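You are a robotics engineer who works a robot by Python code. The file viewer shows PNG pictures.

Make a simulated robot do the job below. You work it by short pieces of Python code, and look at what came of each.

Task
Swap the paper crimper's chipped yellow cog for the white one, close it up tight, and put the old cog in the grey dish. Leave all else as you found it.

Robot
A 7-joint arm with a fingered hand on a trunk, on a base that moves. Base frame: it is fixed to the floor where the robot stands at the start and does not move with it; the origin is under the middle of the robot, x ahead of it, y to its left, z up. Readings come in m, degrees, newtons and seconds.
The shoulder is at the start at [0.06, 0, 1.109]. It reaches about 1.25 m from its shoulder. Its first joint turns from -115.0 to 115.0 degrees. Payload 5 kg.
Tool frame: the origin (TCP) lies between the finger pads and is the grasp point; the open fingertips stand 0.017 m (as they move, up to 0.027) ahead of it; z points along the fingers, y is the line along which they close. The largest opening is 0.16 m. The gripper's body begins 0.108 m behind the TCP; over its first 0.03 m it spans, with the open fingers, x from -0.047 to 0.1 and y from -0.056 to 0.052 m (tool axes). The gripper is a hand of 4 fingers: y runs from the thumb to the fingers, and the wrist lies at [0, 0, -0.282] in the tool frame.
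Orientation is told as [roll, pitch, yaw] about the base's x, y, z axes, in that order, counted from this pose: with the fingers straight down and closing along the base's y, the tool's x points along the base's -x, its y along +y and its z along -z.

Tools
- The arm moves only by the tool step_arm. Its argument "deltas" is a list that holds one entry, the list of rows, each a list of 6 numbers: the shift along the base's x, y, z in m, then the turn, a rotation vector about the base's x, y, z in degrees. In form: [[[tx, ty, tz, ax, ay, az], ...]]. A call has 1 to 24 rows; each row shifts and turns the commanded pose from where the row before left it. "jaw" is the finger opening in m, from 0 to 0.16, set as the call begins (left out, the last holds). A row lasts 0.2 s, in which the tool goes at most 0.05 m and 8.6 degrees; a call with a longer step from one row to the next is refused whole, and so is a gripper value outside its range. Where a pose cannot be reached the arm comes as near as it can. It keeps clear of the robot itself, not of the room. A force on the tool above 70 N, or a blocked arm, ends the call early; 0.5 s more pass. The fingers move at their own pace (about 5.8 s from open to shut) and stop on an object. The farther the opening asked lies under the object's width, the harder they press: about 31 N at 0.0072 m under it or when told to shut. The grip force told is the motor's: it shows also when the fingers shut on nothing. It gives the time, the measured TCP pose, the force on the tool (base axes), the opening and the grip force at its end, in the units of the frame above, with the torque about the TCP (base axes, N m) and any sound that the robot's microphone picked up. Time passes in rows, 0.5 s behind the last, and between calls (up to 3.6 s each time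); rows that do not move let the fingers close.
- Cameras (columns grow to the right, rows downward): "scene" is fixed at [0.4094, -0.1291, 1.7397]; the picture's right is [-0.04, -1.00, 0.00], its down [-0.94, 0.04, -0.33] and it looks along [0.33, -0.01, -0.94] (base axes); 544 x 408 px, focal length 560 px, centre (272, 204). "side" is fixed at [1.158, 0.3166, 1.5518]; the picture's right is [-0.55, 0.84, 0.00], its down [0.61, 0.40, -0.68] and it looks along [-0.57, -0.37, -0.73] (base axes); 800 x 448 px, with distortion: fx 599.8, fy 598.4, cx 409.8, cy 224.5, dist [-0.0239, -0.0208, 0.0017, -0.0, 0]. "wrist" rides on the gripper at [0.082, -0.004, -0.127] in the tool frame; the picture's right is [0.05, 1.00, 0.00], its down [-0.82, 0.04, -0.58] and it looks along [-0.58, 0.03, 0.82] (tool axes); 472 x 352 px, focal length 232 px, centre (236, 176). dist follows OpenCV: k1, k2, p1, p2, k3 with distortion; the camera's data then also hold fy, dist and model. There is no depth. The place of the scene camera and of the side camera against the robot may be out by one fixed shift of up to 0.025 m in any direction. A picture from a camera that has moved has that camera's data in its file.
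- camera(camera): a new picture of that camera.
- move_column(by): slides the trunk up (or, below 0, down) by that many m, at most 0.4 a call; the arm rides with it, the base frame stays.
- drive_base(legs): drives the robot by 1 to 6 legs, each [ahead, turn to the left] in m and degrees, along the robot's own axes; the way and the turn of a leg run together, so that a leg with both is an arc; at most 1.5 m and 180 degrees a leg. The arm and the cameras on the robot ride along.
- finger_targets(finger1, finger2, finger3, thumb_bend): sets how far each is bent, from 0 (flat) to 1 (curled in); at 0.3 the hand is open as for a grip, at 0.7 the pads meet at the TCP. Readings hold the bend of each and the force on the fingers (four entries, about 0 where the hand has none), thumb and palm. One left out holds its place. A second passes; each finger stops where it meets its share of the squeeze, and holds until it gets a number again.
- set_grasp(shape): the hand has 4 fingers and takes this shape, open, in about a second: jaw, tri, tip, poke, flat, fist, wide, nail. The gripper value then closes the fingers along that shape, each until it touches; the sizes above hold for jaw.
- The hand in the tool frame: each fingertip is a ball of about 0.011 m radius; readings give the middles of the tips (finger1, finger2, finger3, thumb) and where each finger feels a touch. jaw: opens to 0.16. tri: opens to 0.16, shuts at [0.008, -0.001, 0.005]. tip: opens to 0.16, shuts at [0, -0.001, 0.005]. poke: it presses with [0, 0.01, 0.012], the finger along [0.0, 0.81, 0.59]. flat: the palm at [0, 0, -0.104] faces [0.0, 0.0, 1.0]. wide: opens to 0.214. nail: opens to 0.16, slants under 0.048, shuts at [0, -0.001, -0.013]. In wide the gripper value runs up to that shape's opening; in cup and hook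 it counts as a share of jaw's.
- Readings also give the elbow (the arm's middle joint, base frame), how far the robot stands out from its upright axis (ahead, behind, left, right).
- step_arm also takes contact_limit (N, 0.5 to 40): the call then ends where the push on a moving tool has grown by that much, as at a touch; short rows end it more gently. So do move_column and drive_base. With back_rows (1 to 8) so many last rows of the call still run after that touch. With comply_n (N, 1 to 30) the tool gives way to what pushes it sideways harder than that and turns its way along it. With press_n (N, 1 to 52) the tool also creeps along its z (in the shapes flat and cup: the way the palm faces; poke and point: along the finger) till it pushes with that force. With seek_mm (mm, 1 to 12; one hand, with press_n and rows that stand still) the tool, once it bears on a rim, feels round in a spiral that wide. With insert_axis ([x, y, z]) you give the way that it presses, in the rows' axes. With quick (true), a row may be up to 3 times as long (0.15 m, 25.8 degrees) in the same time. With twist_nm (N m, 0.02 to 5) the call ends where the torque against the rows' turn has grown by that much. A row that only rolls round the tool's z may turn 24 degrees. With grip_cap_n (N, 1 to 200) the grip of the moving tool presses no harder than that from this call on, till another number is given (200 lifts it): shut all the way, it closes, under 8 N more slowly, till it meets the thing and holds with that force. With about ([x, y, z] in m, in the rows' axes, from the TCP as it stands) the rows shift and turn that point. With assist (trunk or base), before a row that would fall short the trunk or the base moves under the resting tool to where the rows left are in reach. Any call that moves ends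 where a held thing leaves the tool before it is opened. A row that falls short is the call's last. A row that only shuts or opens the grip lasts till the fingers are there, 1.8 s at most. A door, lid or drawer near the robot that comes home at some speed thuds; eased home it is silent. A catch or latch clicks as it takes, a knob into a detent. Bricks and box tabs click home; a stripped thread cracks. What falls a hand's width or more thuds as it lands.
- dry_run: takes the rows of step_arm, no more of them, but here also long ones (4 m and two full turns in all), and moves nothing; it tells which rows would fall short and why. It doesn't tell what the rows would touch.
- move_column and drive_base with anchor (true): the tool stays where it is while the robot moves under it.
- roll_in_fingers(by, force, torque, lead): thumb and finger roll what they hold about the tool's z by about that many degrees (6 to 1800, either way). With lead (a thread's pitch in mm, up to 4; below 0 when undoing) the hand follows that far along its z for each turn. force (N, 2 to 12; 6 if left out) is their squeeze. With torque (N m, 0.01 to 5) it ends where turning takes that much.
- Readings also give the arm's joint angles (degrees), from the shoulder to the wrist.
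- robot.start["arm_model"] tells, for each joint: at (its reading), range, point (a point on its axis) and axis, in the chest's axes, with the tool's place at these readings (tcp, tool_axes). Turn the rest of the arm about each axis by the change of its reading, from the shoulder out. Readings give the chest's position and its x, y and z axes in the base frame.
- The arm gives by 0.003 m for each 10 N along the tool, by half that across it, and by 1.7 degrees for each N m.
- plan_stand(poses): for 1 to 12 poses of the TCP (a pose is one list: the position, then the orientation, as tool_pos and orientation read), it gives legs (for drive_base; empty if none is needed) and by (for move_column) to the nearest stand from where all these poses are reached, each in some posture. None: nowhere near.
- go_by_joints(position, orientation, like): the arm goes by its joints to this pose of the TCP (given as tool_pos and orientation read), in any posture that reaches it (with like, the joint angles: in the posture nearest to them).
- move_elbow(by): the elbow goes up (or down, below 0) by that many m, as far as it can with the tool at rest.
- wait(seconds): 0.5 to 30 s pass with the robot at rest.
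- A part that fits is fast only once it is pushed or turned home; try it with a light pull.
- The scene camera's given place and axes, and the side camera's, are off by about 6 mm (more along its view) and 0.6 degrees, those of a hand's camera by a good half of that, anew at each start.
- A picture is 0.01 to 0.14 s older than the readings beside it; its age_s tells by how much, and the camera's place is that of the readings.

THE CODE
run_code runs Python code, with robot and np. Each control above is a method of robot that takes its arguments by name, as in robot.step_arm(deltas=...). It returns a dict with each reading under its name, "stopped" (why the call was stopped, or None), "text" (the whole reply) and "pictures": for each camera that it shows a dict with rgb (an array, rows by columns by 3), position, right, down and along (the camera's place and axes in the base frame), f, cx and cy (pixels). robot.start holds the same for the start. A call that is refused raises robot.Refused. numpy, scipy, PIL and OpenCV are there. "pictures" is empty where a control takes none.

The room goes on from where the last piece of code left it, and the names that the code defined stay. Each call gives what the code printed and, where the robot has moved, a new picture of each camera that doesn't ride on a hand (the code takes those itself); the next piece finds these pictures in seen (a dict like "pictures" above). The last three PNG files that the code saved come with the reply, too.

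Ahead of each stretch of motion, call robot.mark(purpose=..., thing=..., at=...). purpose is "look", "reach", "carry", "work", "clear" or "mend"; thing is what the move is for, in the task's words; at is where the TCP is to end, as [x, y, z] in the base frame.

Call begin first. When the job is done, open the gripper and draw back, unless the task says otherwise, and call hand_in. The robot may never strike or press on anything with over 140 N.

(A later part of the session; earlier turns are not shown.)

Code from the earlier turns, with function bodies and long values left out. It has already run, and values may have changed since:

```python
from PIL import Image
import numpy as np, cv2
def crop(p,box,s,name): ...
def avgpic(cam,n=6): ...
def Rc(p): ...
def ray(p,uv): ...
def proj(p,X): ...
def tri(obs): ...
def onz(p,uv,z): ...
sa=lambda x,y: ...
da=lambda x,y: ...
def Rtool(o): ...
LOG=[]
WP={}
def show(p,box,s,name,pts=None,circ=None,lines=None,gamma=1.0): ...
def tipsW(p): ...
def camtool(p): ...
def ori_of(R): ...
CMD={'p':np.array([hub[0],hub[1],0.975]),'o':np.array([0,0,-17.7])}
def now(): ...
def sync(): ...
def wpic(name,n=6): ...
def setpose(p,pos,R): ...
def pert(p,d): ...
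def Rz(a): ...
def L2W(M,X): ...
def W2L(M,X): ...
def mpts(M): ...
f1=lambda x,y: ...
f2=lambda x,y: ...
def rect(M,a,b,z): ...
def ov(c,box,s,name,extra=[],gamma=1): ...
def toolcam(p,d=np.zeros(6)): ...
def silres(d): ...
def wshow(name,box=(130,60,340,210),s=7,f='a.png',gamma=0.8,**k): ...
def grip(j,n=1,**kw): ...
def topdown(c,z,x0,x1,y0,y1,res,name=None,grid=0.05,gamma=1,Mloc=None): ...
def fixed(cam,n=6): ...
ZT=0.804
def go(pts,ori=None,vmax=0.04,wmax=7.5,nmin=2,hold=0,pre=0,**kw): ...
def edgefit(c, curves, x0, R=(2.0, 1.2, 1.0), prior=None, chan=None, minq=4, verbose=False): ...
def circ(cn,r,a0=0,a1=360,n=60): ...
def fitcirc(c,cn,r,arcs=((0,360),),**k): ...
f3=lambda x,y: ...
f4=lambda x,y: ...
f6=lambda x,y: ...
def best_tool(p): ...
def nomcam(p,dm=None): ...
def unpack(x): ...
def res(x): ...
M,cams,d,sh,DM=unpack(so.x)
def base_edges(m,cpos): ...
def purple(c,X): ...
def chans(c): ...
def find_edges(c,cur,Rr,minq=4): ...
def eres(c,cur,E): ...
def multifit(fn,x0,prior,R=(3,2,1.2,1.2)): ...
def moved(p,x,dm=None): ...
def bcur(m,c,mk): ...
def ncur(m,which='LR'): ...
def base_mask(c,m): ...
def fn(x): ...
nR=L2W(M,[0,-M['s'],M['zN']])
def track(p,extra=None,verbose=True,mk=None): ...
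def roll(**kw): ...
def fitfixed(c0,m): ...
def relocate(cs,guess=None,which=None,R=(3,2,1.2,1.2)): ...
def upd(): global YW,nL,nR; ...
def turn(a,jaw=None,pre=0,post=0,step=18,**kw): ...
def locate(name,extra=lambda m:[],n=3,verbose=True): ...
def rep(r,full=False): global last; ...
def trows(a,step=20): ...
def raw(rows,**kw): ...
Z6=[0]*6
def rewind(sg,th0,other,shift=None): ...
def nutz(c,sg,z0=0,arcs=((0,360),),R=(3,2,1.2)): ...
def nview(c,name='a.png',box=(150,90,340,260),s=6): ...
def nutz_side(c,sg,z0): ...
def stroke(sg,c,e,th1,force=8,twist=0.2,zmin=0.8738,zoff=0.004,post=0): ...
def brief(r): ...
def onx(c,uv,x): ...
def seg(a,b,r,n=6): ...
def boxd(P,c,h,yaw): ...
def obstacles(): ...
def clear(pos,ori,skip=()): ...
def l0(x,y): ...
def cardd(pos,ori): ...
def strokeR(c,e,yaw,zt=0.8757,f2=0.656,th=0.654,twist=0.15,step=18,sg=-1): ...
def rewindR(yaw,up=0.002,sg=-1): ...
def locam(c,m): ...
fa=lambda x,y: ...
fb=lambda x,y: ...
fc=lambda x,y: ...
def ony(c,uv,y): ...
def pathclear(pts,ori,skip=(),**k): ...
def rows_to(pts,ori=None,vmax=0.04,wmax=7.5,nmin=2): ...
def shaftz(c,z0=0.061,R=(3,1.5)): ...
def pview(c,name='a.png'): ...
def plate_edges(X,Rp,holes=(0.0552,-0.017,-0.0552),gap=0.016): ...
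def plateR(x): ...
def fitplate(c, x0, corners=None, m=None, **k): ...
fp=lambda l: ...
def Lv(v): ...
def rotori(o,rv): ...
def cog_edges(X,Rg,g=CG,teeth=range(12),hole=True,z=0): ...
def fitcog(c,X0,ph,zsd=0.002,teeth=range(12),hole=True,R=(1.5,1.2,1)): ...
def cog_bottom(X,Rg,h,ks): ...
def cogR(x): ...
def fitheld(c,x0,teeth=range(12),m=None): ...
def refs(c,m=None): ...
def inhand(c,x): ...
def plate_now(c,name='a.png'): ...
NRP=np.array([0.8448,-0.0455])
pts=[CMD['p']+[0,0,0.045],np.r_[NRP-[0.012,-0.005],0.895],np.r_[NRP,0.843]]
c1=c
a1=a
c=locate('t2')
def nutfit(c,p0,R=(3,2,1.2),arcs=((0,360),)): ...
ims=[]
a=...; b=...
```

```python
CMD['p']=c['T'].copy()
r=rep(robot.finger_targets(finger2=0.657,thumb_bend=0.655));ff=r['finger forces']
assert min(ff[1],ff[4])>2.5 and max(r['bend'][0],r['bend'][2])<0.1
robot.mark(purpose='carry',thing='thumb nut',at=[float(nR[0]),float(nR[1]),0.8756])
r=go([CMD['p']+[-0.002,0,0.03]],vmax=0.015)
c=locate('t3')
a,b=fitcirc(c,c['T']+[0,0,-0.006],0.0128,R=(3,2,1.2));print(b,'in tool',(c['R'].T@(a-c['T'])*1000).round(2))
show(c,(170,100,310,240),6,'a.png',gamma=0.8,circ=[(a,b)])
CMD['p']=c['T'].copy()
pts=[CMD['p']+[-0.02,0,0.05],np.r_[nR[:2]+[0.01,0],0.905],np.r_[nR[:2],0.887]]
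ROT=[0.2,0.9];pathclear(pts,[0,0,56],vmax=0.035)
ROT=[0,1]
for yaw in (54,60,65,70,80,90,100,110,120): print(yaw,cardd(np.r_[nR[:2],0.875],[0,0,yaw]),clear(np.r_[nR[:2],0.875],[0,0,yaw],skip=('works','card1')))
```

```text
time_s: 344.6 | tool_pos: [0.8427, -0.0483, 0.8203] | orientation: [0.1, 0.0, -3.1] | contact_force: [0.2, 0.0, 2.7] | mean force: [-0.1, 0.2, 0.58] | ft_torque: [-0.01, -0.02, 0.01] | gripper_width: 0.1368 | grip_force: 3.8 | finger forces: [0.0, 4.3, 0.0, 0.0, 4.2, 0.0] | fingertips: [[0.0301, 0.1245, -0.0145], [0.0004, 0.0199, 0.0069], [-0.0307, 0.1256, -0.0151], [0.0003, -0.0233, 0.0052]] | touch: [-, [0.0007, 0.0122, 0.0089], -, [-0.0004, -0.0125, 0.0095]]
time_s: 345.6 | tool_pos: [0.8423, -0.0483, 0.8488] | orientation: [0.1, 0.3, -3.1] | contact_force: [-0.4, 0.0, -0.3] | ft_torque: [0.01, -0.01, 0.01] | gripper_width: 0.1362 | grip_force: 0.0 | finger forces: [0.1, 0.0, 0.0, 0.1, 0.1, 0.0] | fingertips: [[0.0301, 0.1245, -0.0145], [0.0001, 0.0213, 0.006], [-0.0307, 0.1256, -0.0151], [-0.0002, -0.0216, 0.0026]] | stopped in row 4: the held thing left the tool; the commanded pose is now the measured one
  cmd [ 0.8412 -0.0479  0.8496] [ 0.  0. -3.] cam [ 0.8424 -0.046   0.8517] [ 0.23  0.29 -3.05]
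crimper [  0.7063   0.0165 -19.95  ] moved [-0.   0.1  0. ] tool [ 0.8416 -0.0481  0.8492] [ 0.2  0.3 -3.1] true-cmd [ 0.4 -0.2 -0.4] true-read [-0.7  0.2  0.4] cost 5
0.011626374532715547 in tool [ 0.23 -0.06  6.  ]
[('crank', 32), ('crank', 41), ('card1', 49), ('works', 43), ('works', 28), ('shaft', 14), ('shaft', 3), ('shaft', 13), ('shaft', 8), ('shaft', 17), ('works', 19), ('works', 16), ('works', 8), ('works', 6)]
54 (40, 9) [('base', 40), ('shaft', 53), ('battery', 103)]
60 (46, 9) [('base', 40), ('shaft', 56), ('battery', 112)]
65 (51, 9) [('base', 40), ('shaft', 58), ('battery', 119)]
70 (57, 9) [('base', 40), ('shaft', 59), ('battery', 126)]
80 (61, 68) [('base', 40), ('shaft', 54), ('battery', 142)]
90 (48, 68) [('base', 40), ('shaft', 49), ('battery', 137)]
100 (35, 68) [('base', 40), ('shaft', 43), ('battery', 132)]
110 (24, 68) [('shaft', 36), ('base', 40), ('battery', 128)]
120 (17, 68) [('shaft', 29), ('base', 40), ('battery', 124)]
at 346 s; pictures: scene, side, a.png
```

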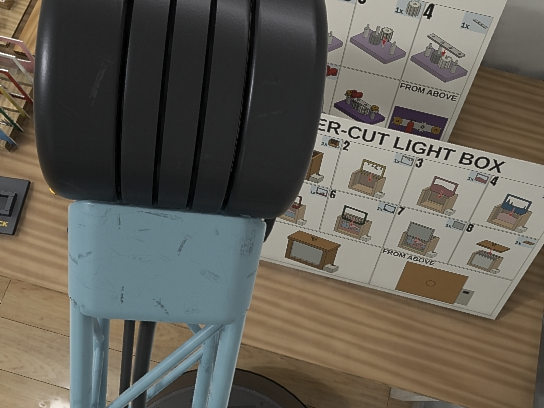

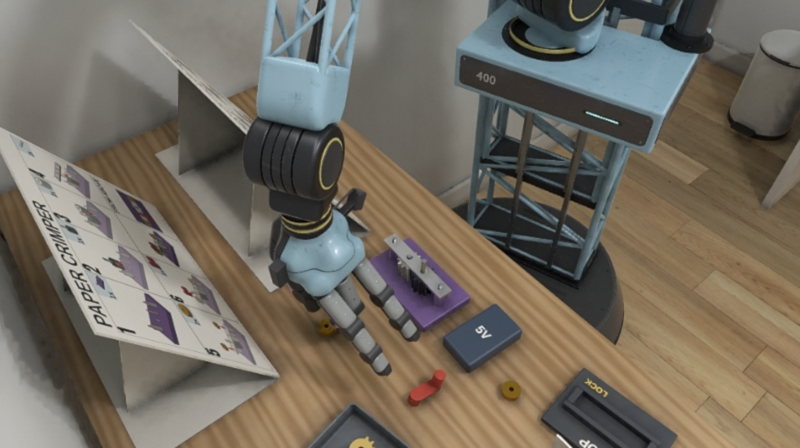

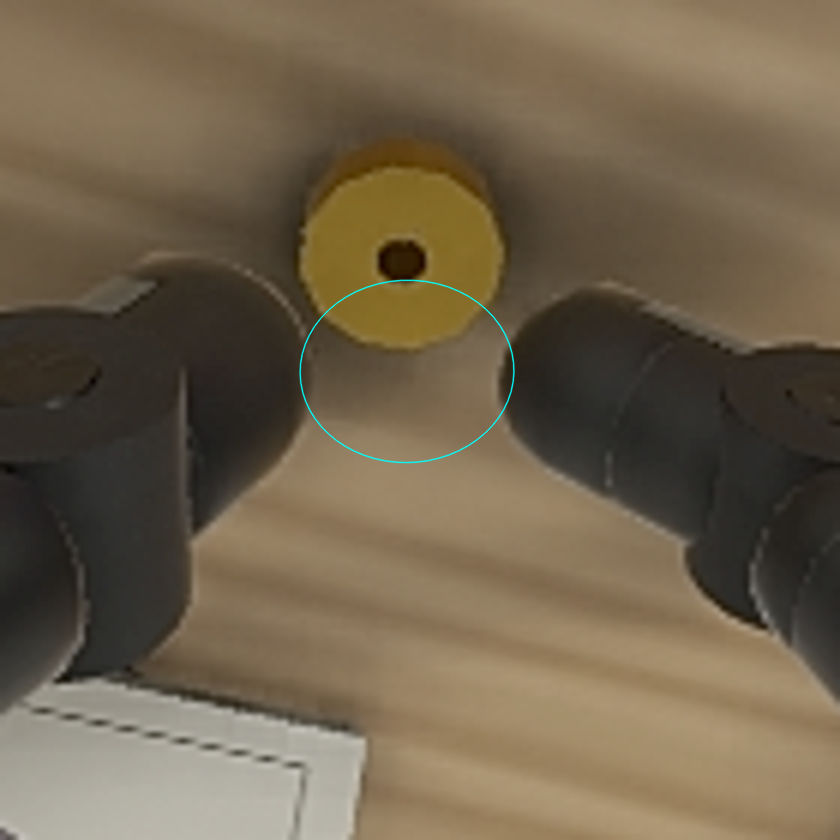

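```python
for r_ in LOG:
    if (130<r_['time_s']<151 or 226<r_['time_s']<251 or 156<r_['time_s']<166) and max(r_['finger forces'])>0.5:
        print(r_['time_s'],r_['tool_pos'],r_['orientation'][2],r_['finger forces'],r_['fingertips'][1],r_['fingertips'][3],r_.get('touch'),r_['contact_force'])
a,b=fitcirc(c,np.array([0.8435,-0.0475,0.814]),0.0128,R=(4,2,1.2));print(a,b)
nutfit(c,a)
c2=moved(WP['t2'],np.zeros(6))
ct2=track(WP['t2']);ct3=c
def nut_multi(cams,p0):
    x=multifit(lambda x:[(cc,[(circ(x[:3],x[3],n=50),'rgb'),(circ(x[:3],0.0033,n=24),'rgb')]) for cc in cams],np.r_[p0,0.0128],lambda x:(x-np.r_[p0,0.0128])/0.004,R=(3,2,1.2));print(x,multifit.sd*1000);return x
nut_multi([c,c['fx'][1]],a);nut_multi([c1,ct2],a);nut_multi([c1,c1['fx'][1]],a);
```

```text
130.6 [0.7441, 0.0602, 0.8737] -68.0 [0.1, 7.4, 0.0, 0.1, 6.1, 0.0] [-0.0004, 0.0206, 0.0065] [0.0004, -0.023, 0.0036] [None, [0.0003, 0.0127, 0.0056], None, [-0.0011, -0.011, 0.0043]] [1.1, 1.0, 0.3]
134.8 [0.7442, 0.0604, 0.8736] -170.3 [0.0, 6.6, 0.2, 0.0, 6.4, 0.0] [-0.0006, 0.0211, 0.0059] [0.0002, -0.0231, 0.0032] [None, [0.0001, 0.013, 0.0055], None, [0.0018, -0.0135, 0.0045]] [-0.3, 0.1, 0.4]
136.6 [0.7455, 0.0597, 0.8739] -67.9 [0.1, 6.5, 0.0, 0.0, 6.6, 0.0] [-0.0006, 0.0211, 0.0059] [-0.0001, -0.023, 0.0038] [None, [0.0002, 0.0133, 0.006], None, [0.0007, -0.0132, 0.0036]] [0.7, -0.8, 0.0]
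140.8 [0.7463, 0.0603, 0.8725] -170.0 [0.1, 8.2, 0.0, 0.0, 7.7, 0.1] [0.0002, 0.0207, 0.0058] [-0.0003, -0.024, 0.0044] [None, [-0.0004, 0.0128, 0.0061], None, [-0.0011, -0.0128, 0.0039]] [-0.5, -0.8, 0.4]
142.3 [0.7451, 0.0588, 0.8737] -100.4 [0.0, 8.3, 0.0, 0.1, 8.2, 0.0] [0.0002, 0.0207, 0.0058] [-0.0003, -0.023, 0.0039] [None, [-0.0002, 0.0128, 0.0059], None, [-0.0007, -0.0128, 0.0047]] [0.7, 0.7, -0.5]
144.1 [0.7446, 0.0584, 0.8766] -100.3 [0.1, 8.0, 0.0, 0.0, 8.0, 0.0] [0.0002, 0.0207, 0.0058] [-0.0003, -0.023, 0.0039] [None, [-0.0014, 0.0132, 0.0058], None, [-0.0004, -0.0129, 0.0044]] [0.3, -0.5, 0.1]
146.8 [0.7888, 0.2205, 0.8307] -100.3 [0.0, 3.8, 0.0, 0.1, 3.7, 0.0] [0.0002, 0.0207, 0.0058] [-0.0006, -0.0244, 0.0038] [None, [-0.0018, 0.012, 0.0059], None, [-0.0018, -0.0135, 0.0054]] [0.2, -0.4, 0.0]
148.4 [0.7898, 0.2194, 0.8213] -100.3 [0.0, 3.6, 0.1, 0.1, 3.7, 0.0] [0.0002, 0.0207, 0.0058] [-0.0006, -0.0244, 0.0038] [None, [-0.0021, 0.0123, 0.0064], None, [-0.0021, -0.0133, 0.0054]] [-0.3, 0.3, -0.7]
156.6 [0.6912, -0.0372, 0.8692] -119.9 [0.1, 5.6, 0.1, 0.0, 12.4, 0.0] [0.0, 0.0252, 0.0102] [0.0004, -0.019, 0.0058] [None, [0.0006, 0.0163, 0.0107], None, [0.0001, -0.0103, 0.0053]] [-6.0, 2.5, 1.4]
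158.5 [0.6936, -0.0376, 0.8684] -120.0 [0.0, 2.8, 0.0, 0.0, 2.3, 0.1] [0.0002, 0.0229, 0.0076] [-0.0002, -0.0226, 0.0048] [None, [0.001, 0.0144, 0.0071], None, [-0.0004, -0.0122, 0.0045]] [0.3, -0.2, -1.3]
160.0 [0.6933, -0.0376, 0.8681] -120.0 [0.0, 12.9, 0.0, 0.0, 13.9, 0.1] [-0.0008, 0.0225, 0.007] [-0.0001, -0.0215, 0.0038] [None, [0.0014, 0.0135, 0.0067], None, [0.0001, -0.0121, 0.0045]] [-2.3, -0.5, 0.2]
161.5 [0.6944, -0.0384, 0.8692] -90.0 [0.1, 12.9, 0.1, 0.0, 13.9, 0.0] [-0.0006, 0.0211, 0.0074] [-0.0001, -0.0215, 0.0038] [None, [0.0032, 0.014, 0.0072], None, [-0.0005, -0.0129, 0.0044]] [-0.3, -0.6, -1.0]
164.8 [0.6953, -0.0371, 0.874] -122.2 [0.1, 5.1, 0.0, 0.0, 4.9, 0.0] [-0.0004, 0.0207, 0.005] [-0.0004, -0.022, 0.0025] [None, [0.0002, 0.0134, 0.0078], None, [-0.0007, -0.0132, 0.0077]] [0.8, -0.1, -0.5]
226.6 [0.6883, -0.0344, 0.8753] -121.2 [0.1, 5.3, 0.1, 0.0, 3.0, 0.0] [-0.0004, 0.0201, 0.0068] [0.0, -0.0228, 0.0051] [None, [-0.0011, 0.0131, 0.0071], None, [-0.001, -0.0114, 0.007]] [2.9, -2.0, -0.1]
229.3 [0.688, -0.0357, 0.8747] 54.4 [0.0, 2.4, 0.0, 0.0, 4.2, 0.1] [0.0004, 0.0214, 0.0073] [0.0, -0.0228, 0.0051] [None, [0.0017, 0.013, 0.0073], None, [-0.0011, -0.012, 0.0058]] [0.6, -1.7, 1.7]
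234.4 [0.6871, -0.0365, 0.8758] -121.1 [0.0, 5.7, 0.1, 0.0, 5.1, 0.0] [0.0, 0.0217, 0.0052] [0.0003, -0.0229, 0.0037] [None, [0.0003, 0.013, 0.0069], None, [-0.0013, -0.0127, 0.0067]] [0.0, 0.2, 0.5]
237.1 [0.6872, -0.0353, 0.8768] 54.0 [0.0, 4.9, 0.0, 0.0, 4.7, 0.0] [0.0, 0.0217, 0.0052] [0.0003, -0.0229, 0.0037] [None, [0.0008, 0.0122, 0.0066], None, [-0.002, -0.0127, 0.0071]] [-0.4, -0.1, -0.2]
241.4 [0.6885, -0.0355, 0.8746] -121.0 [0.0, 6.0, 0.0, 0.0, 5.1, 0.1] [0.0, 0.0212, 0.0057] [0.0, -0.023, 0.0038] [None, [0.0009, 0.0131, 0.0058], None, [-0.0016, -0.0135, 0.0067]] [1.3, -0.4, 0.3]
242.8 [0.6883, -0.0358, 0.8744] -84.6 [0.1, 7.5, 0.0, 0.1, 7.1, 0.0] [0.0, 0.0212, 0.0057] [-0.001, -0.0226, 0.0029] [None, [0.0014, 0.0124, 0.0063], None, [0.0001, -0.0125, 0.0066]] [0.3, 0.5, 0.4]
244.5 [0.6884, -0.0347, 0.8789] -84.8 [0.0, 7.4, 0.0, 0.0, 7.0, 0.0] [0.0, 0.0212, 0.0057] [-0.001, -0.0226, 0.0029] [None, [0.0012, 0.0125, 0.0061], None, [-0.0004, -0.0135, 0.0063]] [0.1, -0.8, -0.8]
246.9 [0.8456, -0.0474, 0.8282] -64.9 [0.1, 7.2, 0.0, 0.0, 6.9, 0.0] [0.0, 0.0212, 0.0057] [-0.001, -0.0226, 0.0029] [None, [0.0014, 0.0121, 0.0055], None, [-0.0002, -0.013, 0.0057]] [0.8, 0.2, -1.5]
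248.7 [0.8435, -0.0482, 0.8196] -64.9 [0.0, 7.2, 0.1, 0.0, 6.9, 0.1] [0.0, 0.0212, 0.0057] [-0.001, -0.0226, 0.0029] [None, [0.0008, 0.0126, 0.0055], None, [-0.0016, -0.0128, 0.0061]] [0.0, 0.5, -0.9]
[ 0.8425 -0.0483  0.814 ] 0.012657008958190673
nut [ 0.8436 -0.0483  0.8119] in tool [-2.2  -0.24 37.36] sd [0.42 0.08 0.83]
[9, 0, 0, 0] tool [ 0.843  -0.0478  0.8211] [ 0.08 -0.03 -3.07] true-cmd [ 0.4  0.  -0.1] true-read [0.2 0.5 0.4] sd [0.68 1.42 1.47] cost 0.0
[ 0.8432 -0.0483  0.8125  0.0127] [0.1083 0.0783 0.2004 0.0667]
[ 0.842  -0.0476  0.8165  0.0126] [0.6082 0.0675 1.0406 0.1099]
[ 0.8441 -0.0478  0.8125  0.0129] [0.1088 0.0734 0.1997 0.0658]
at 346 s; pictures: none, as the robot has not moved
```

```python
CMD['p']=c['T'].copy();CMD['o']=ori_of(c['R'])
robot.mark(purpose='mend',thing='thumb nut',at=[0.8434,-0.0482,0.818])
r=go([[0.8434,-0.0482,0.8178]],[0,0,-3],vmax=0.008,contact_limit=2.5,jaw=0.036)
c=locate('t4')
a,b=fitcirc(c,np.array([0.8434,-0.0482,0.8125]),0.0128,R=(3,2,1.2));print(a,b,'in tool',(c['R'].T@(a-c['T'])*1000).round(2))
nutfit(c,a)
show(c,(170,100,310,240),6,'a.png',gamma=0.8,circ=[(a,b)])
```

```text
time_s: 347.9 | tool_pos: [0.8429, -0.0482, 0.8188] | orientation: [0.0, 0.0, -3.1] | contact_force: [0.4, -0.3, 0.9] | ft_torque: [-0.01, 0.0, 0.02] | gripper_width: 0.0364 | grip_force: 0.1 | finger forces: [0.0, 0.0, 0.0, 0.0, 0.6, 0.0] | fingertips: [[0.0301, 0.1245, -0.0145], [0.0002, 0.0276, 0.0057], [-0.0307, 0.1256, -0.0151], [-0.0003, -0.0309, 0.0046]] | touch: [-, -, -, [0.0012, -0.0352, 0.019]] | stopped in row 6: the force on the tool changed by as much as was asked; the commanded pose now lies on the row's line, as far along as the tool got
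  cmd [ 0.8434 -0.0482  0.8183] [ 0.  0. -3.] cam [ 0.8432 -0.0483  0.819 ] [ 0.05 -0.08 -2.99]
crimper [  0.7063   0.0165 -20.0184] moved [-0.  -0.  -0.1] tool [ 0.8428 -0.0481  0.8185] [ 0. -0. -3.] true-cmd [-0.5  0.1  0.1] true-read [-0.1  0.1 -0.3] cost 5
[ 0.8438 -0.0478  0.8125] 0.012785777330893927 in tool [-0.92  0.32  5.96]
nut [ 0.8439 -0.0478  0.8122] in tool [-1.07  0.31  6.21] sd [0.39 0.07 0.61]
at 348 s; pictures: scene, side, a.png
```

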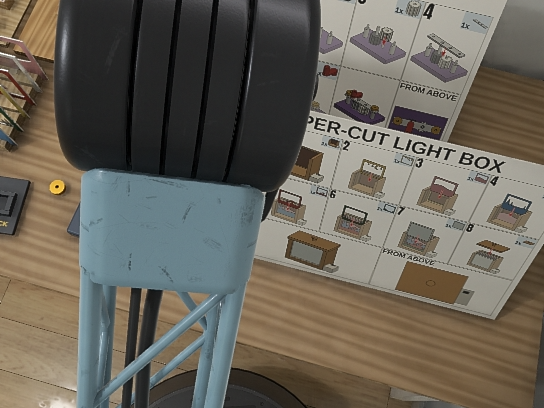

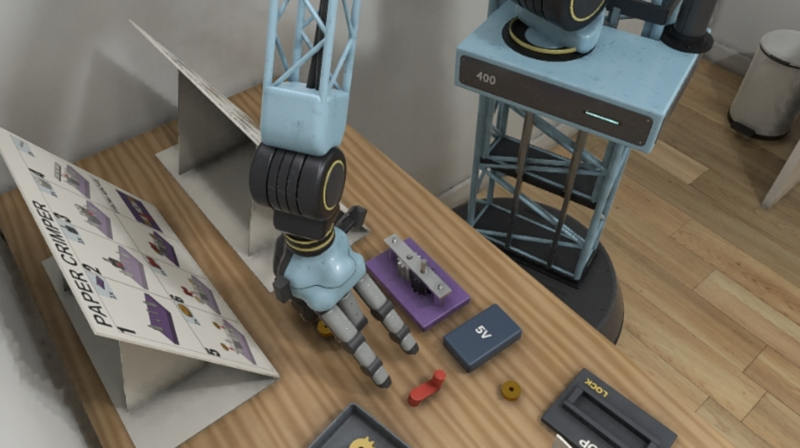

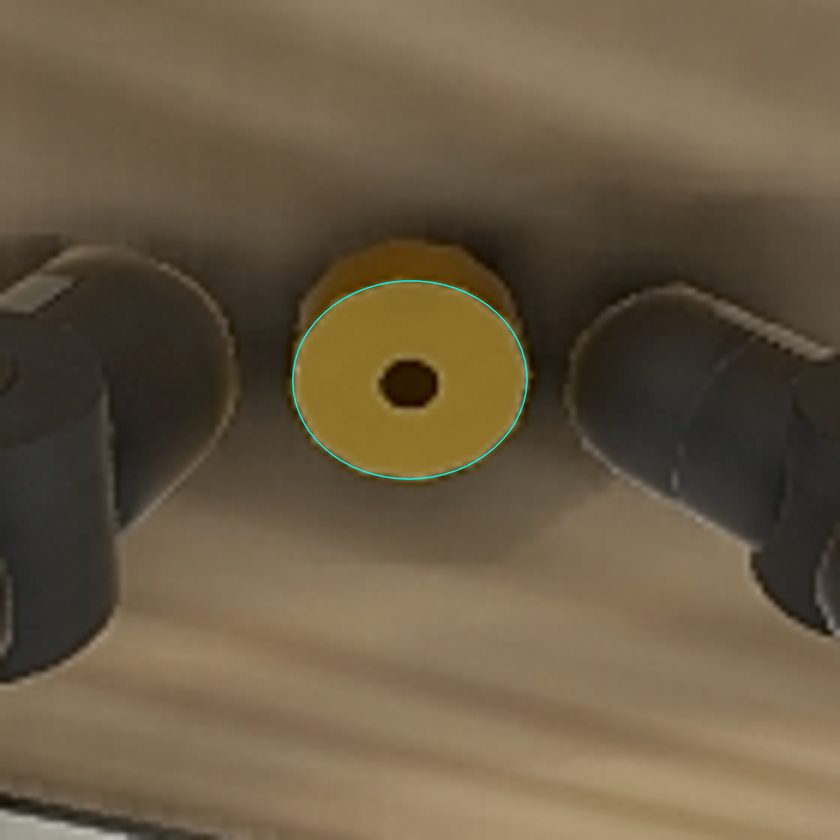

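```python
ZT=0.800
CMD['p']=c['T'].copy();CMD['o']=ori_of(c['R'])
r=raw([[0.0006,0,0,0,0,0],Z6,Z6,Z6,Z6,Z6],jaw=0.0,grip_cap_n=8.5);ff=r['finger forces']
assert min(ff[1],ff[4])>4
robot.mark(purpose='carry',thing='thumb nut',at=[float(nR[0]),float(nR[1]),0.8756])
r=go([CMD['p']+[-0.002,0,0.03]],vmax=0.01)
c=locate('t5')
a,b=fitcirc(c,c['T']+[0,0,-0.006],0.0128,R=(3,2,1.2));print(b,'in tool',(c['R'].T@(a-c['T'])*1000).round(2))
show(c,(170,100,310,240),6,'a.png',gamma=0.8,circ=[(a,b),(a-[0,0,0.012],b)])
```

```text
time_s: 350.2 | tool_pos: [0.8435, -0.049, 0.8204] | orientation: [0.0, -0.1, -3.1] | contact_force: [0.2, -1.0, 0.6] | mean force: [0.22, -0.01, 0.8] | ft_torque: [-0.06, -0.01, 0.0] | gripper_width: 0.0211 | grip_force: 8.7 | finger forces: [0.1, 6.8, 0.0, 0.0, 6.7, 0.1] | fingertips: [[0.0296, 0.096, 0.004], [0.0004, 0.0197, 0.0064], [-0.0296, 0.0962, 0.0043], [0.0001, -0.023, 0.0047]] | touch: [-, [0.001, 0.0118, 0.007], -, [-0.0016, -0.0126, 0.0076]]
time_s: 351.6 | tool_pos: [0.8403, -0.0486, 0.8499] | orientation: [0.1, -0.1, -3.1] | contact_force: [-0.5, 0.4, 0.2] | ft_torque: [0.03, -0.04, 0.0] | gripper_width: 0.0103 | grip_force: 0.0 | finger forces: [0.1, 0.1, 0.0, 0.0, 0.0, 0.0] | fingertips: [[0.0297, 0.1149, -0.0072], [-0.0003, 0.0122, 0.0058], [-0.03, 0.1161, -0.0075], [0.0004, -0.0169, 0.003]] | stopped in row 6: the held thing left the tool; the commanded pose is now the measured one
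  cmd [ 0.8413 -0.0481  0.8503] [ 0.0269 -0.0391 -3.0462] cam [ 0.8419 -0.0479  0.8519] [ 0.11 -0.1  -3.04]
crimper [  0.7063   0.0164 -19.9086] moved [ 0.  -0.   0.1] tool [ 0.8411 -0.0492  0.8495] [ 0.1 -0.1 -3.1] true-cmd [-0.3 -1.2 -0.8] true-read [ 0.8 -0.6 -0.4] cost 7
0.01146304478999212 in tool [ 1.64 -1.16  6.  ]
at 352 s; pictures: scene, side, a.png
```

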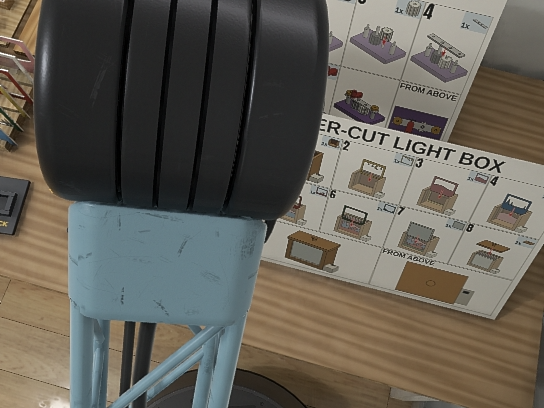

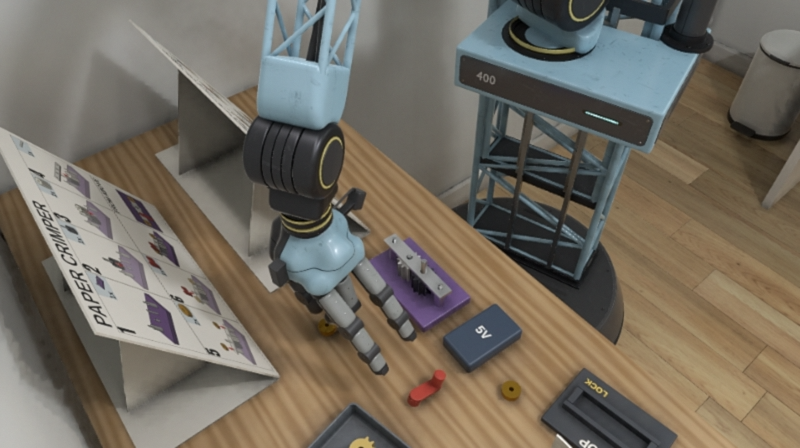

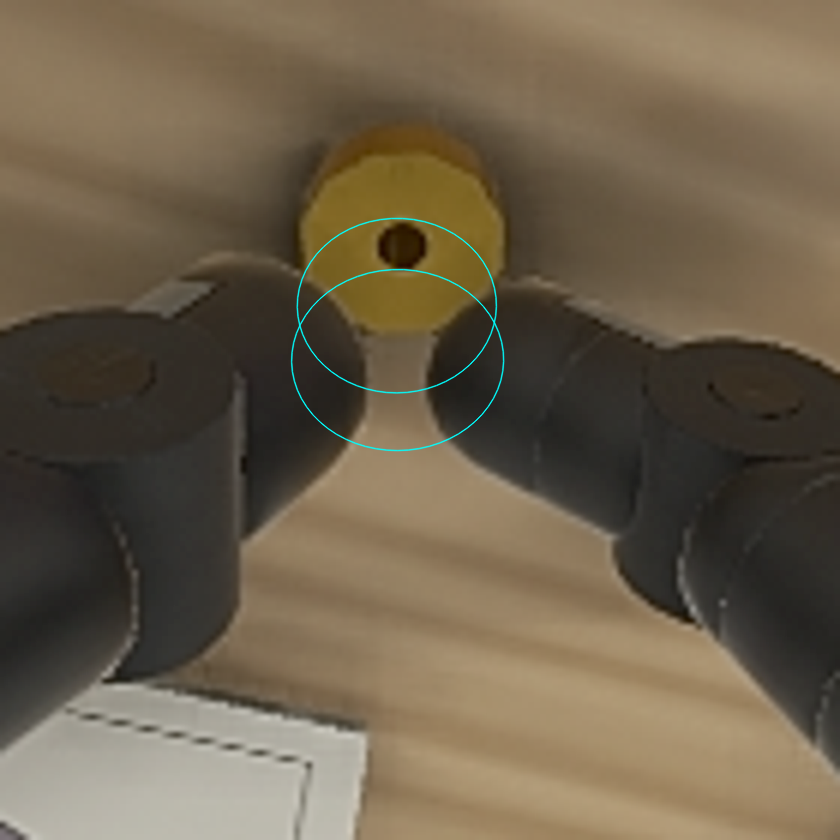

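```python
a,b=fitcirc(c,np.array([0.841,-0.0492,0.8125]),0.0128,R=(4,2,1.2));print(a,b)
CMD['p']=c['T'].copy();CMD['o']=ori_of(c['R'])
robot.mark(purpose='mend',thing='thumb nut',at=[float(a[0]),float(a[1]),0.818])
r=go([[a[0],a[1],0.8205]],[0,0,-3],vmax=0.008,contact_limit=2.5,jaw=0.036,pre=1)
c=locate('t6')
a,b=fitcirc(c,a,0.0128,R=(3,2,1.2));print(a,b,'in tool',(c['R'].T@(a-c['T'])*1000).round(2))
nutfit(c,a)
show(c,(170,100,310,240),6,'a.png',gamma=0.8,circ=[(a,b)])
```

```text
[ 0.841  -0.0494  0.8125] 0.012697195350566048
time_s: 354.3 | tool_pos: [0.8408, -0.0475, 0.8205] | orientation: [0.1, 0.0, -3.1] | contact_force: [0.5, -0.5, -0.3] | ft_torque: [-0.01, 0.01, -0.01] | gripper_width: 0.0356 | grip_force: 0.0 | finger forces: [0.0, 0.1, 0.0, 0.1, 0.0, 0.0] | fingertips: [[0.0302, 0.1233, -0.0145], [0.0002, 0.0286, 0.0057], [-0.0303, 0.1237, -0.0151], [0.0002, -0.031, 0.0039]]
  cmd [ 0.841  -0.0494  0.8205] [ 0.  0. -3.] cam [ 0.8414 -0.0469  0.8224] [ 0.15 -0.13 -3.02]
crimper [  0.7063   0.0164 -19.9961] moved [-0.1 -0.  -0.1] tool [ 0.8407 -0.0482  0.8208] [ 0.1 -0.1 -3.1] true-cmd [-0.3  1.2  0.3] true-read [-0.1 -0.7  0.3] cost 5
[ 0.8417 -0.0492  0.8125] 0.012846383910194499 in tool [-0.98 -0.96  8.29]
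nut [ 0.8415 -0.0491  0.8127] in tool [-0.85 -0.95  8.07] sd [0.38 0.07 0.6 ]
at 354 s; pictures: scene, side, a.png
```

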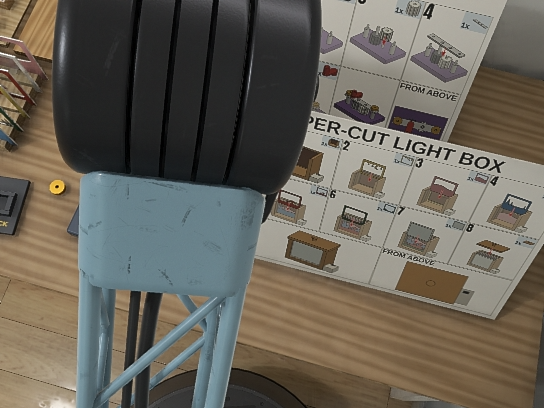

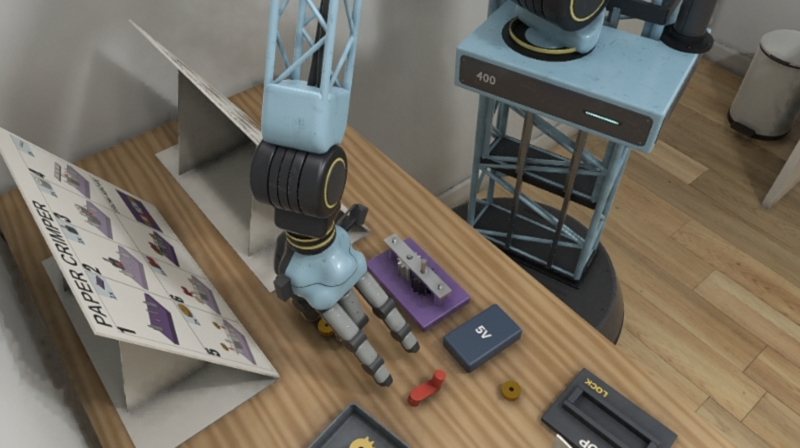

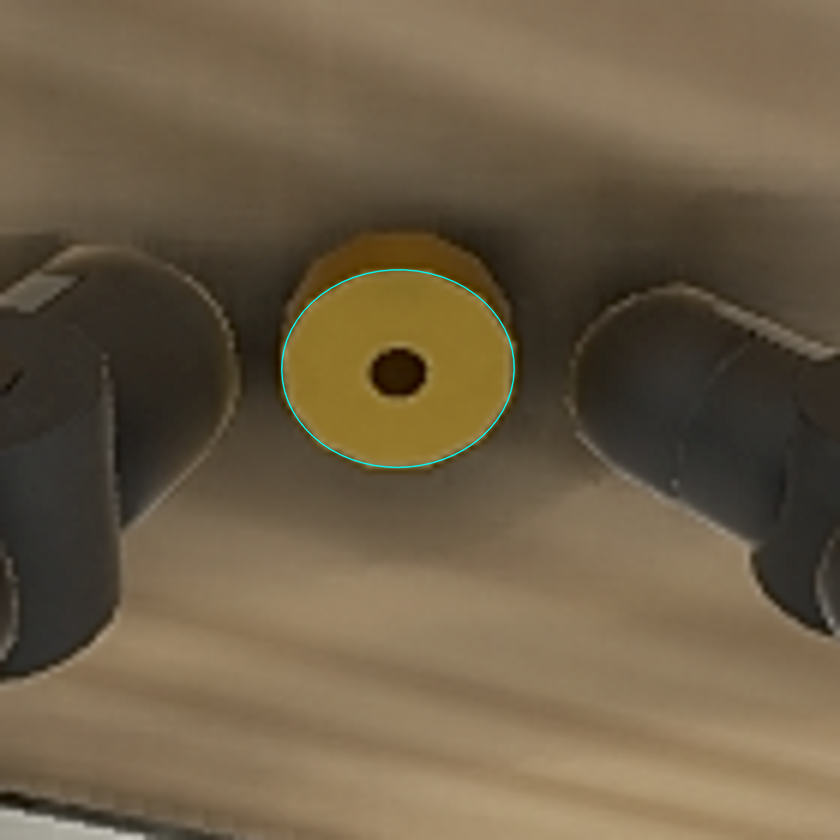

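```python
CMD['p']=c['T'].copy()
r=raw([[0.0007,-0.0006,-0.0015,0,0,0],Z6,Z6,Z6,Z6],press_n=3.5)
c=locate('t7')
a,b=fitcirc(c,a,0.0128,R=(3,2,1.2));print(a,b,'in tool',(c['R'].T@(a-c['T'])*1000).round(2))
nutfit(c,a)
show(c,(170,100,310,240),6,'a.png',gamma=0.8,circ=[(a,b)])
```

```text
time_s: 355.4 | tool_pos: [0.841, -0.0485, 0.819] | orientation: [0.0, -0.1, -3.0] | contact_force: [-0.5, -0.1, 3.2] | mean force: [0.07, -0.46, 2.97] | ft_torque: [-0.07, 0.02, -0.02] | gripper_width: 0.0361 | grip_force: 0.1 | finger forces: [0.0, 0.5, 0.1, 0.0, 2.8, 0.1] | fingertips: [[0.0302, 0.1233, -0.0145], [0.0002, 0.0286, 0.0057], [-0.0303, 0.1237, -0.0151], [0.0004, -0.0302, 0.0042]] | touch: [-, [0.0025, 0.0272, 0.019], -, [0.0008, -0.0346, 0.0191]]
crimper [  0.7063   0.0163 -20.0015] moved [ 0.  -0.1 -0. ] tool [ 0.8417 -0.0485  0.8191] [-0.  -0.1 -3. ] true-cmd [ 0.2  0.2 -0.2] true-read [ 0.7 -0.   0.1] cost 5
[ 0.8422 -0.0489  0.8125] 0.012838310693605148 in tool [-0.5  -0.38  6.56]
nut [ 0.8418 -0.049   0.813 ] in tool [-0.14 -0.42  6.01] sd [0.4  0.07 0.62]
at 355 s; pictures: scene, side, a.png
```

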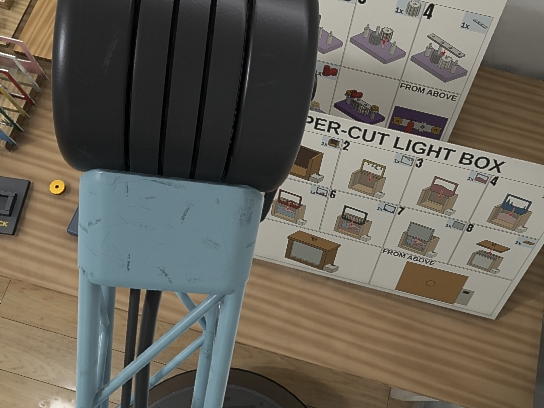

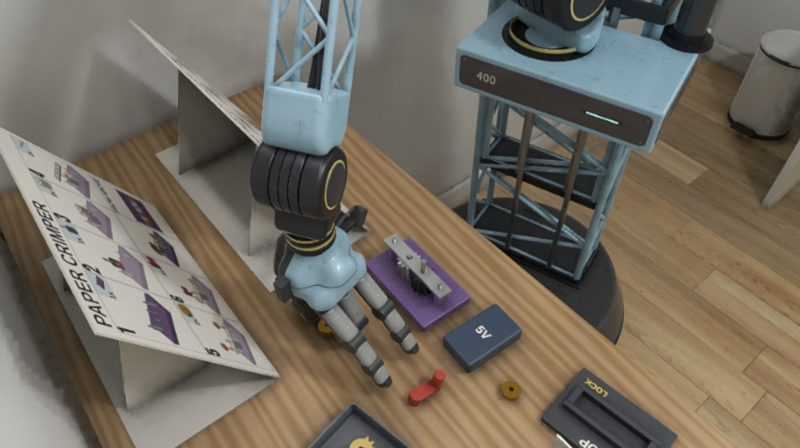

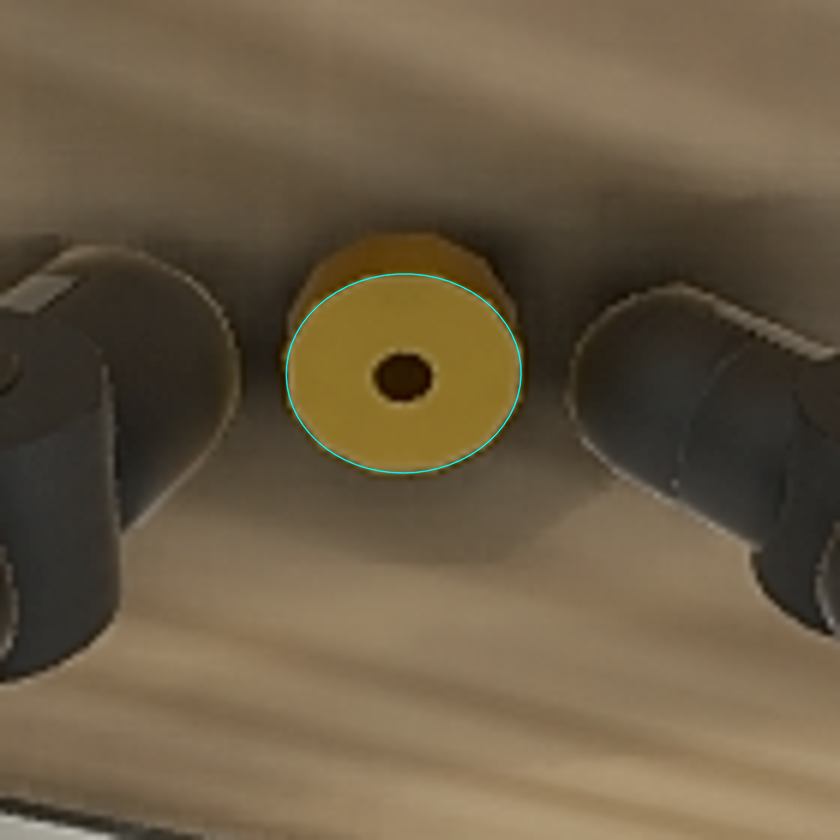

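```python
CMD['p']=c['T'].copy()
r=raw([Z6]*7,jaw=0.0,grip_cap_n=7,press_n=3.5)
c=locate('t8')
a,b=fitcirc(c,a,0.0128,R=(3,2,1.2));print(a,b,'in tool',(c['R'].T@(a-c['T'])*1000).round(2))
show(c,(170,100,310,240),6,'a.png',gamma=0.8,circ=[(a,b)])
```

```text
time_s: 357.8 | tool_pos: [0.8408, -0.0492, 0.8183] | orientation: [-0.2, 0.0, -3.1] | contact_force: [-0.1, -0.9, 3.9] | mean force: [-0.12, -1.16, 3.93] | ft_torque: [-0.16, 0.04, -0.01] | gripper_width: 0.02 | grip_force: 7.4 | finger forces: [0.0, 5.9, 0.1, 0.0, 9.7, 0.1] | fingertips: [[0.0297, 0.0979, 0.003], [0.0001, 0.0202, 0.0062], [-0.0303, 0.0949, 0.0037], [0.0002, -0.0241, 0.0038]] | touch: [-, [0.0006, 0.012, 0.0064], -, [0.0005, -0.0178, 0.0109]]
crimper [  0.7064   0.0163 -19.8614] moved [0.1 0.  0.1] tool [ 0.8418 -0.0488  0.8189] [-0.2 -0.1 -3.1] true-cmd [ 0.2 -0.3 -0.2] true-read [1.  0.4 0.6] cost 5
[ 0.8418 -0.0501  0.8125] 0.012751871672736335 in tool [ 0.   -1.33  6.36]
at 358 s; pictures: scene, side, a.png
```

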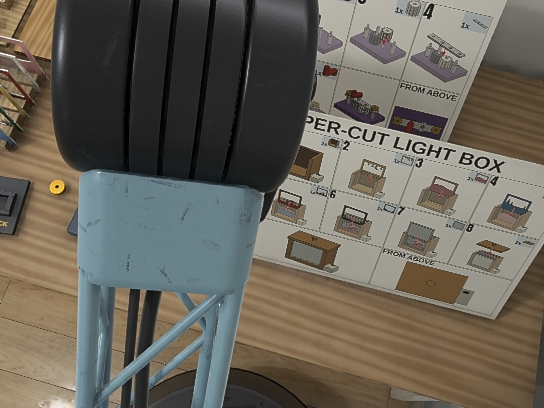

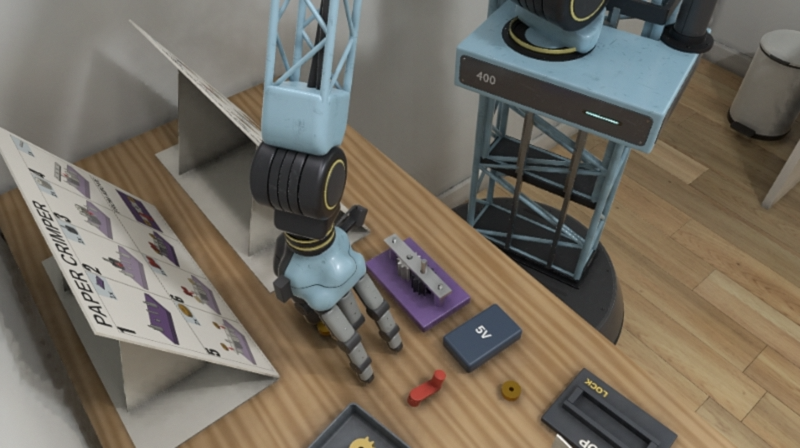

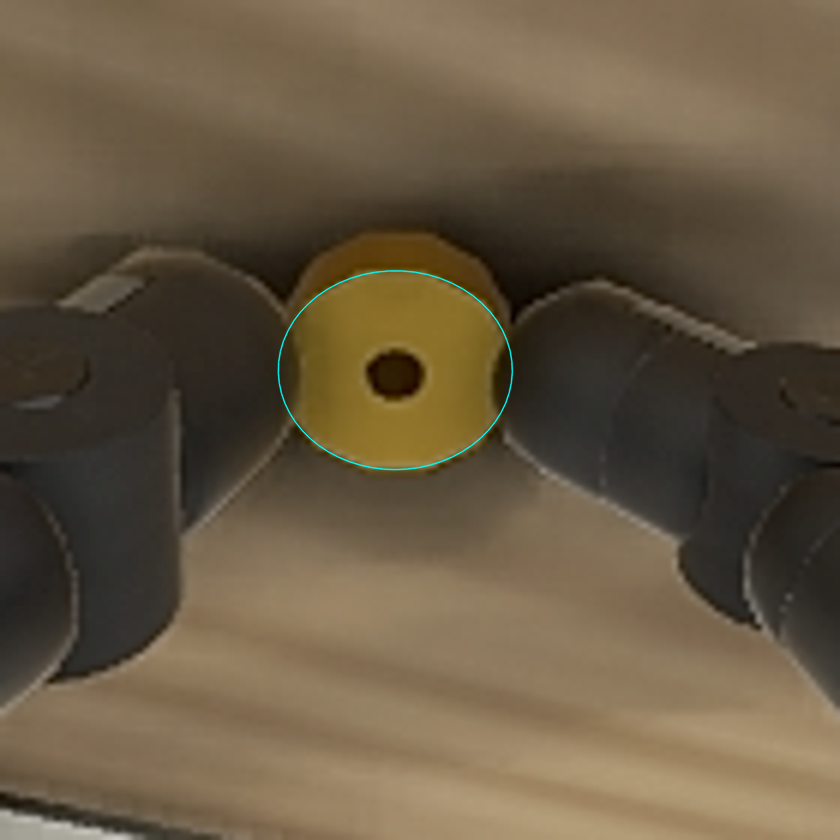

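```python
CMD['p']=c['T'].copy()
robot.mark(purpose='carry',thing='thumb nut',at=[float(nR[0]),float(nR[1]),0.8756])
r=raw([[0,0,0.001,0,0,0],[0,0,0.0015,0,0,0],[0,0,0.002,0,0,0],[0,0,0.002,0,0,0],[0,0,0.001,0,0,0]])
c=locate('t9')
a,b=fitcirc(c,c['T']+[0,0,-0.0064],0.0128,R=(3,2,1.2));print(a,b,'in tool',(c['R'].T@(a-c['T'])*1000).round(2))
show(c,(170,100,310,240),6,'a.png',gamma=0.8,circ=[(a,b),(a-[0,0,0.012],b)])
```

```text
time_s: 359.3 | tool_pos: [0.8404, -0.0484, 0.826] | orientation: [0.1, -0.1, -3.1] | contact_force: [0.3, 0.9, 0.0] | ft_torque: [0.01, 0.02, -0.04] | gripper_width: 0.0196 | grip_force: 7.2 | finger forces: [0.1, 6.3, 0.0, 0.0, 5.8, 0.0] | fingertips: [[0.0298, 0.0978, 0.0038], [0.0001, 0.0202, 0.0062], [-0.0303, 0.0949, 0.0037], [0.0003, -0.0234, 0.0036]] | touch: [-, [-0.0004, 0.0123, 0.0076], -, [0.0012, -0.0127, 0.0074]]
crimper [  0.7064   0.0164 -20.0129] moved [-0.   0.1 -0.2] tool [ 0.841  -0.0482  0.8264] [ 0.1 -0.2 -3. ] true-cmd [-0.8  0.6  0. ] true-read [0.6 0.2 0.4] cost 5
[ 0.8408 -0.0493  0.82  ] 0.012746036656171298 in tool [ 0.17 -1.06  6.4 ]
at 359 s; pictures: scene, side, a.png
```

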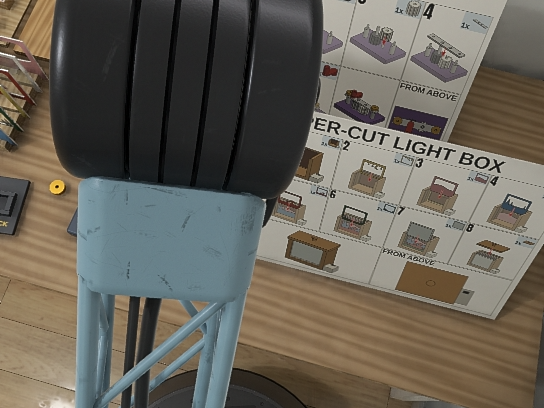

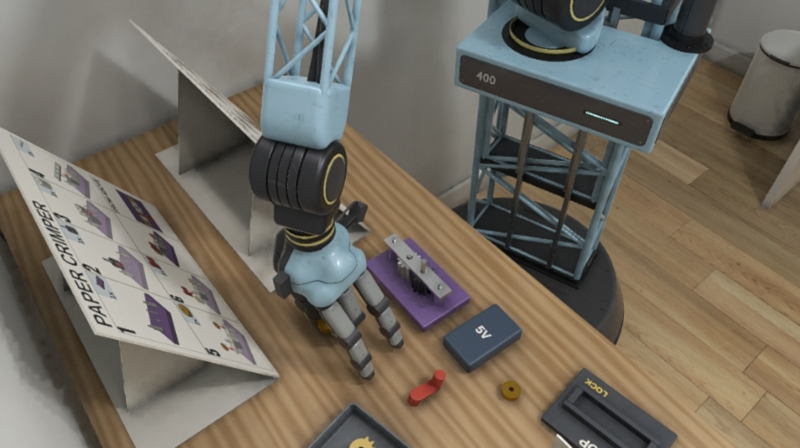

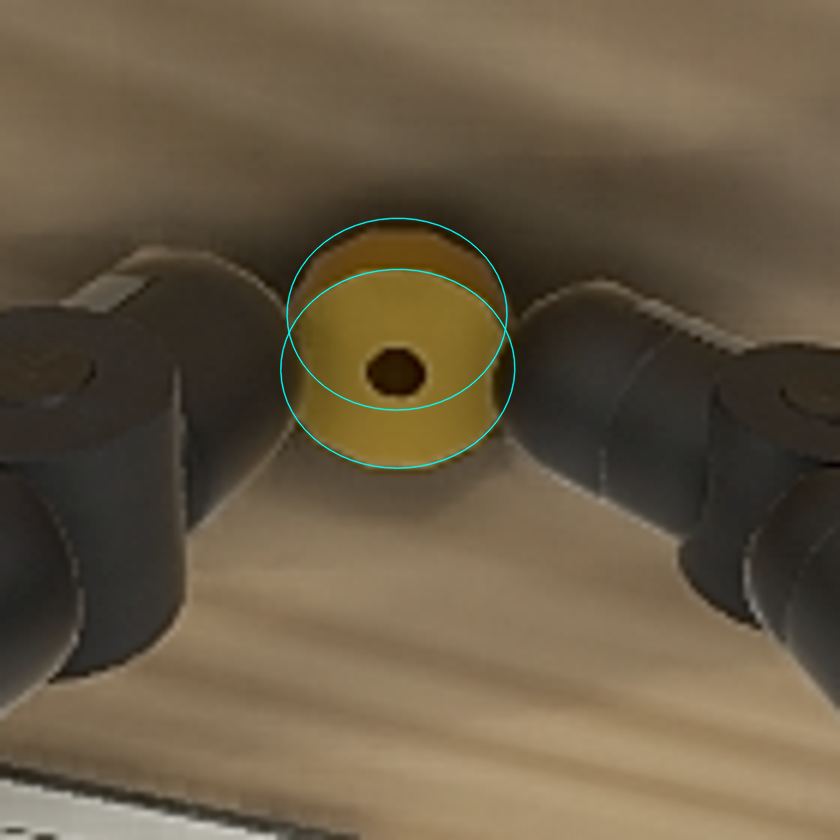

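```python
r=rep(robot.wait(seconds=1.0))
p=wpic('t10',4)
ims=[np.array(Image.fromarray(WP[k]['rgb']).crop((205,125,270,190)).resize((520,520),Image.BICUBIC)) for k in ('t8','t9','t10')]
Image.fromarray(np.hstack(ims)).save('a.png')
```

```text
time_s: 360.3 | tool_pos: [0.8404, -0.0484, 0.8257] | orientation: [0.1, -0.1, -3.1] | contact_force: [-0.6, 0.0, -0.2] | mean force: [-0.04, -0.1, -0.32] | ft_torque: [0.04, -0.01, 0.02] | gripper_width: 0.0196 | grip_force: 7.3 | finger forces: [0.0, 6.3, 0.1, 0.0, 5.8, 0.1] | fingertips: [[0.0298, 0.0978, 0.0038], [0.0001, 0.0202, 0.0062], [-0.0303, 0.0949, 0.0037], [0.0003, -0.0234, 0.0036]] | touch: [-, [-0.0002, 0.0121, 0.0069], -, [0.0013, -0.0133, 0.0084]]
at 360 s; pictures: scene, side, a.png
```

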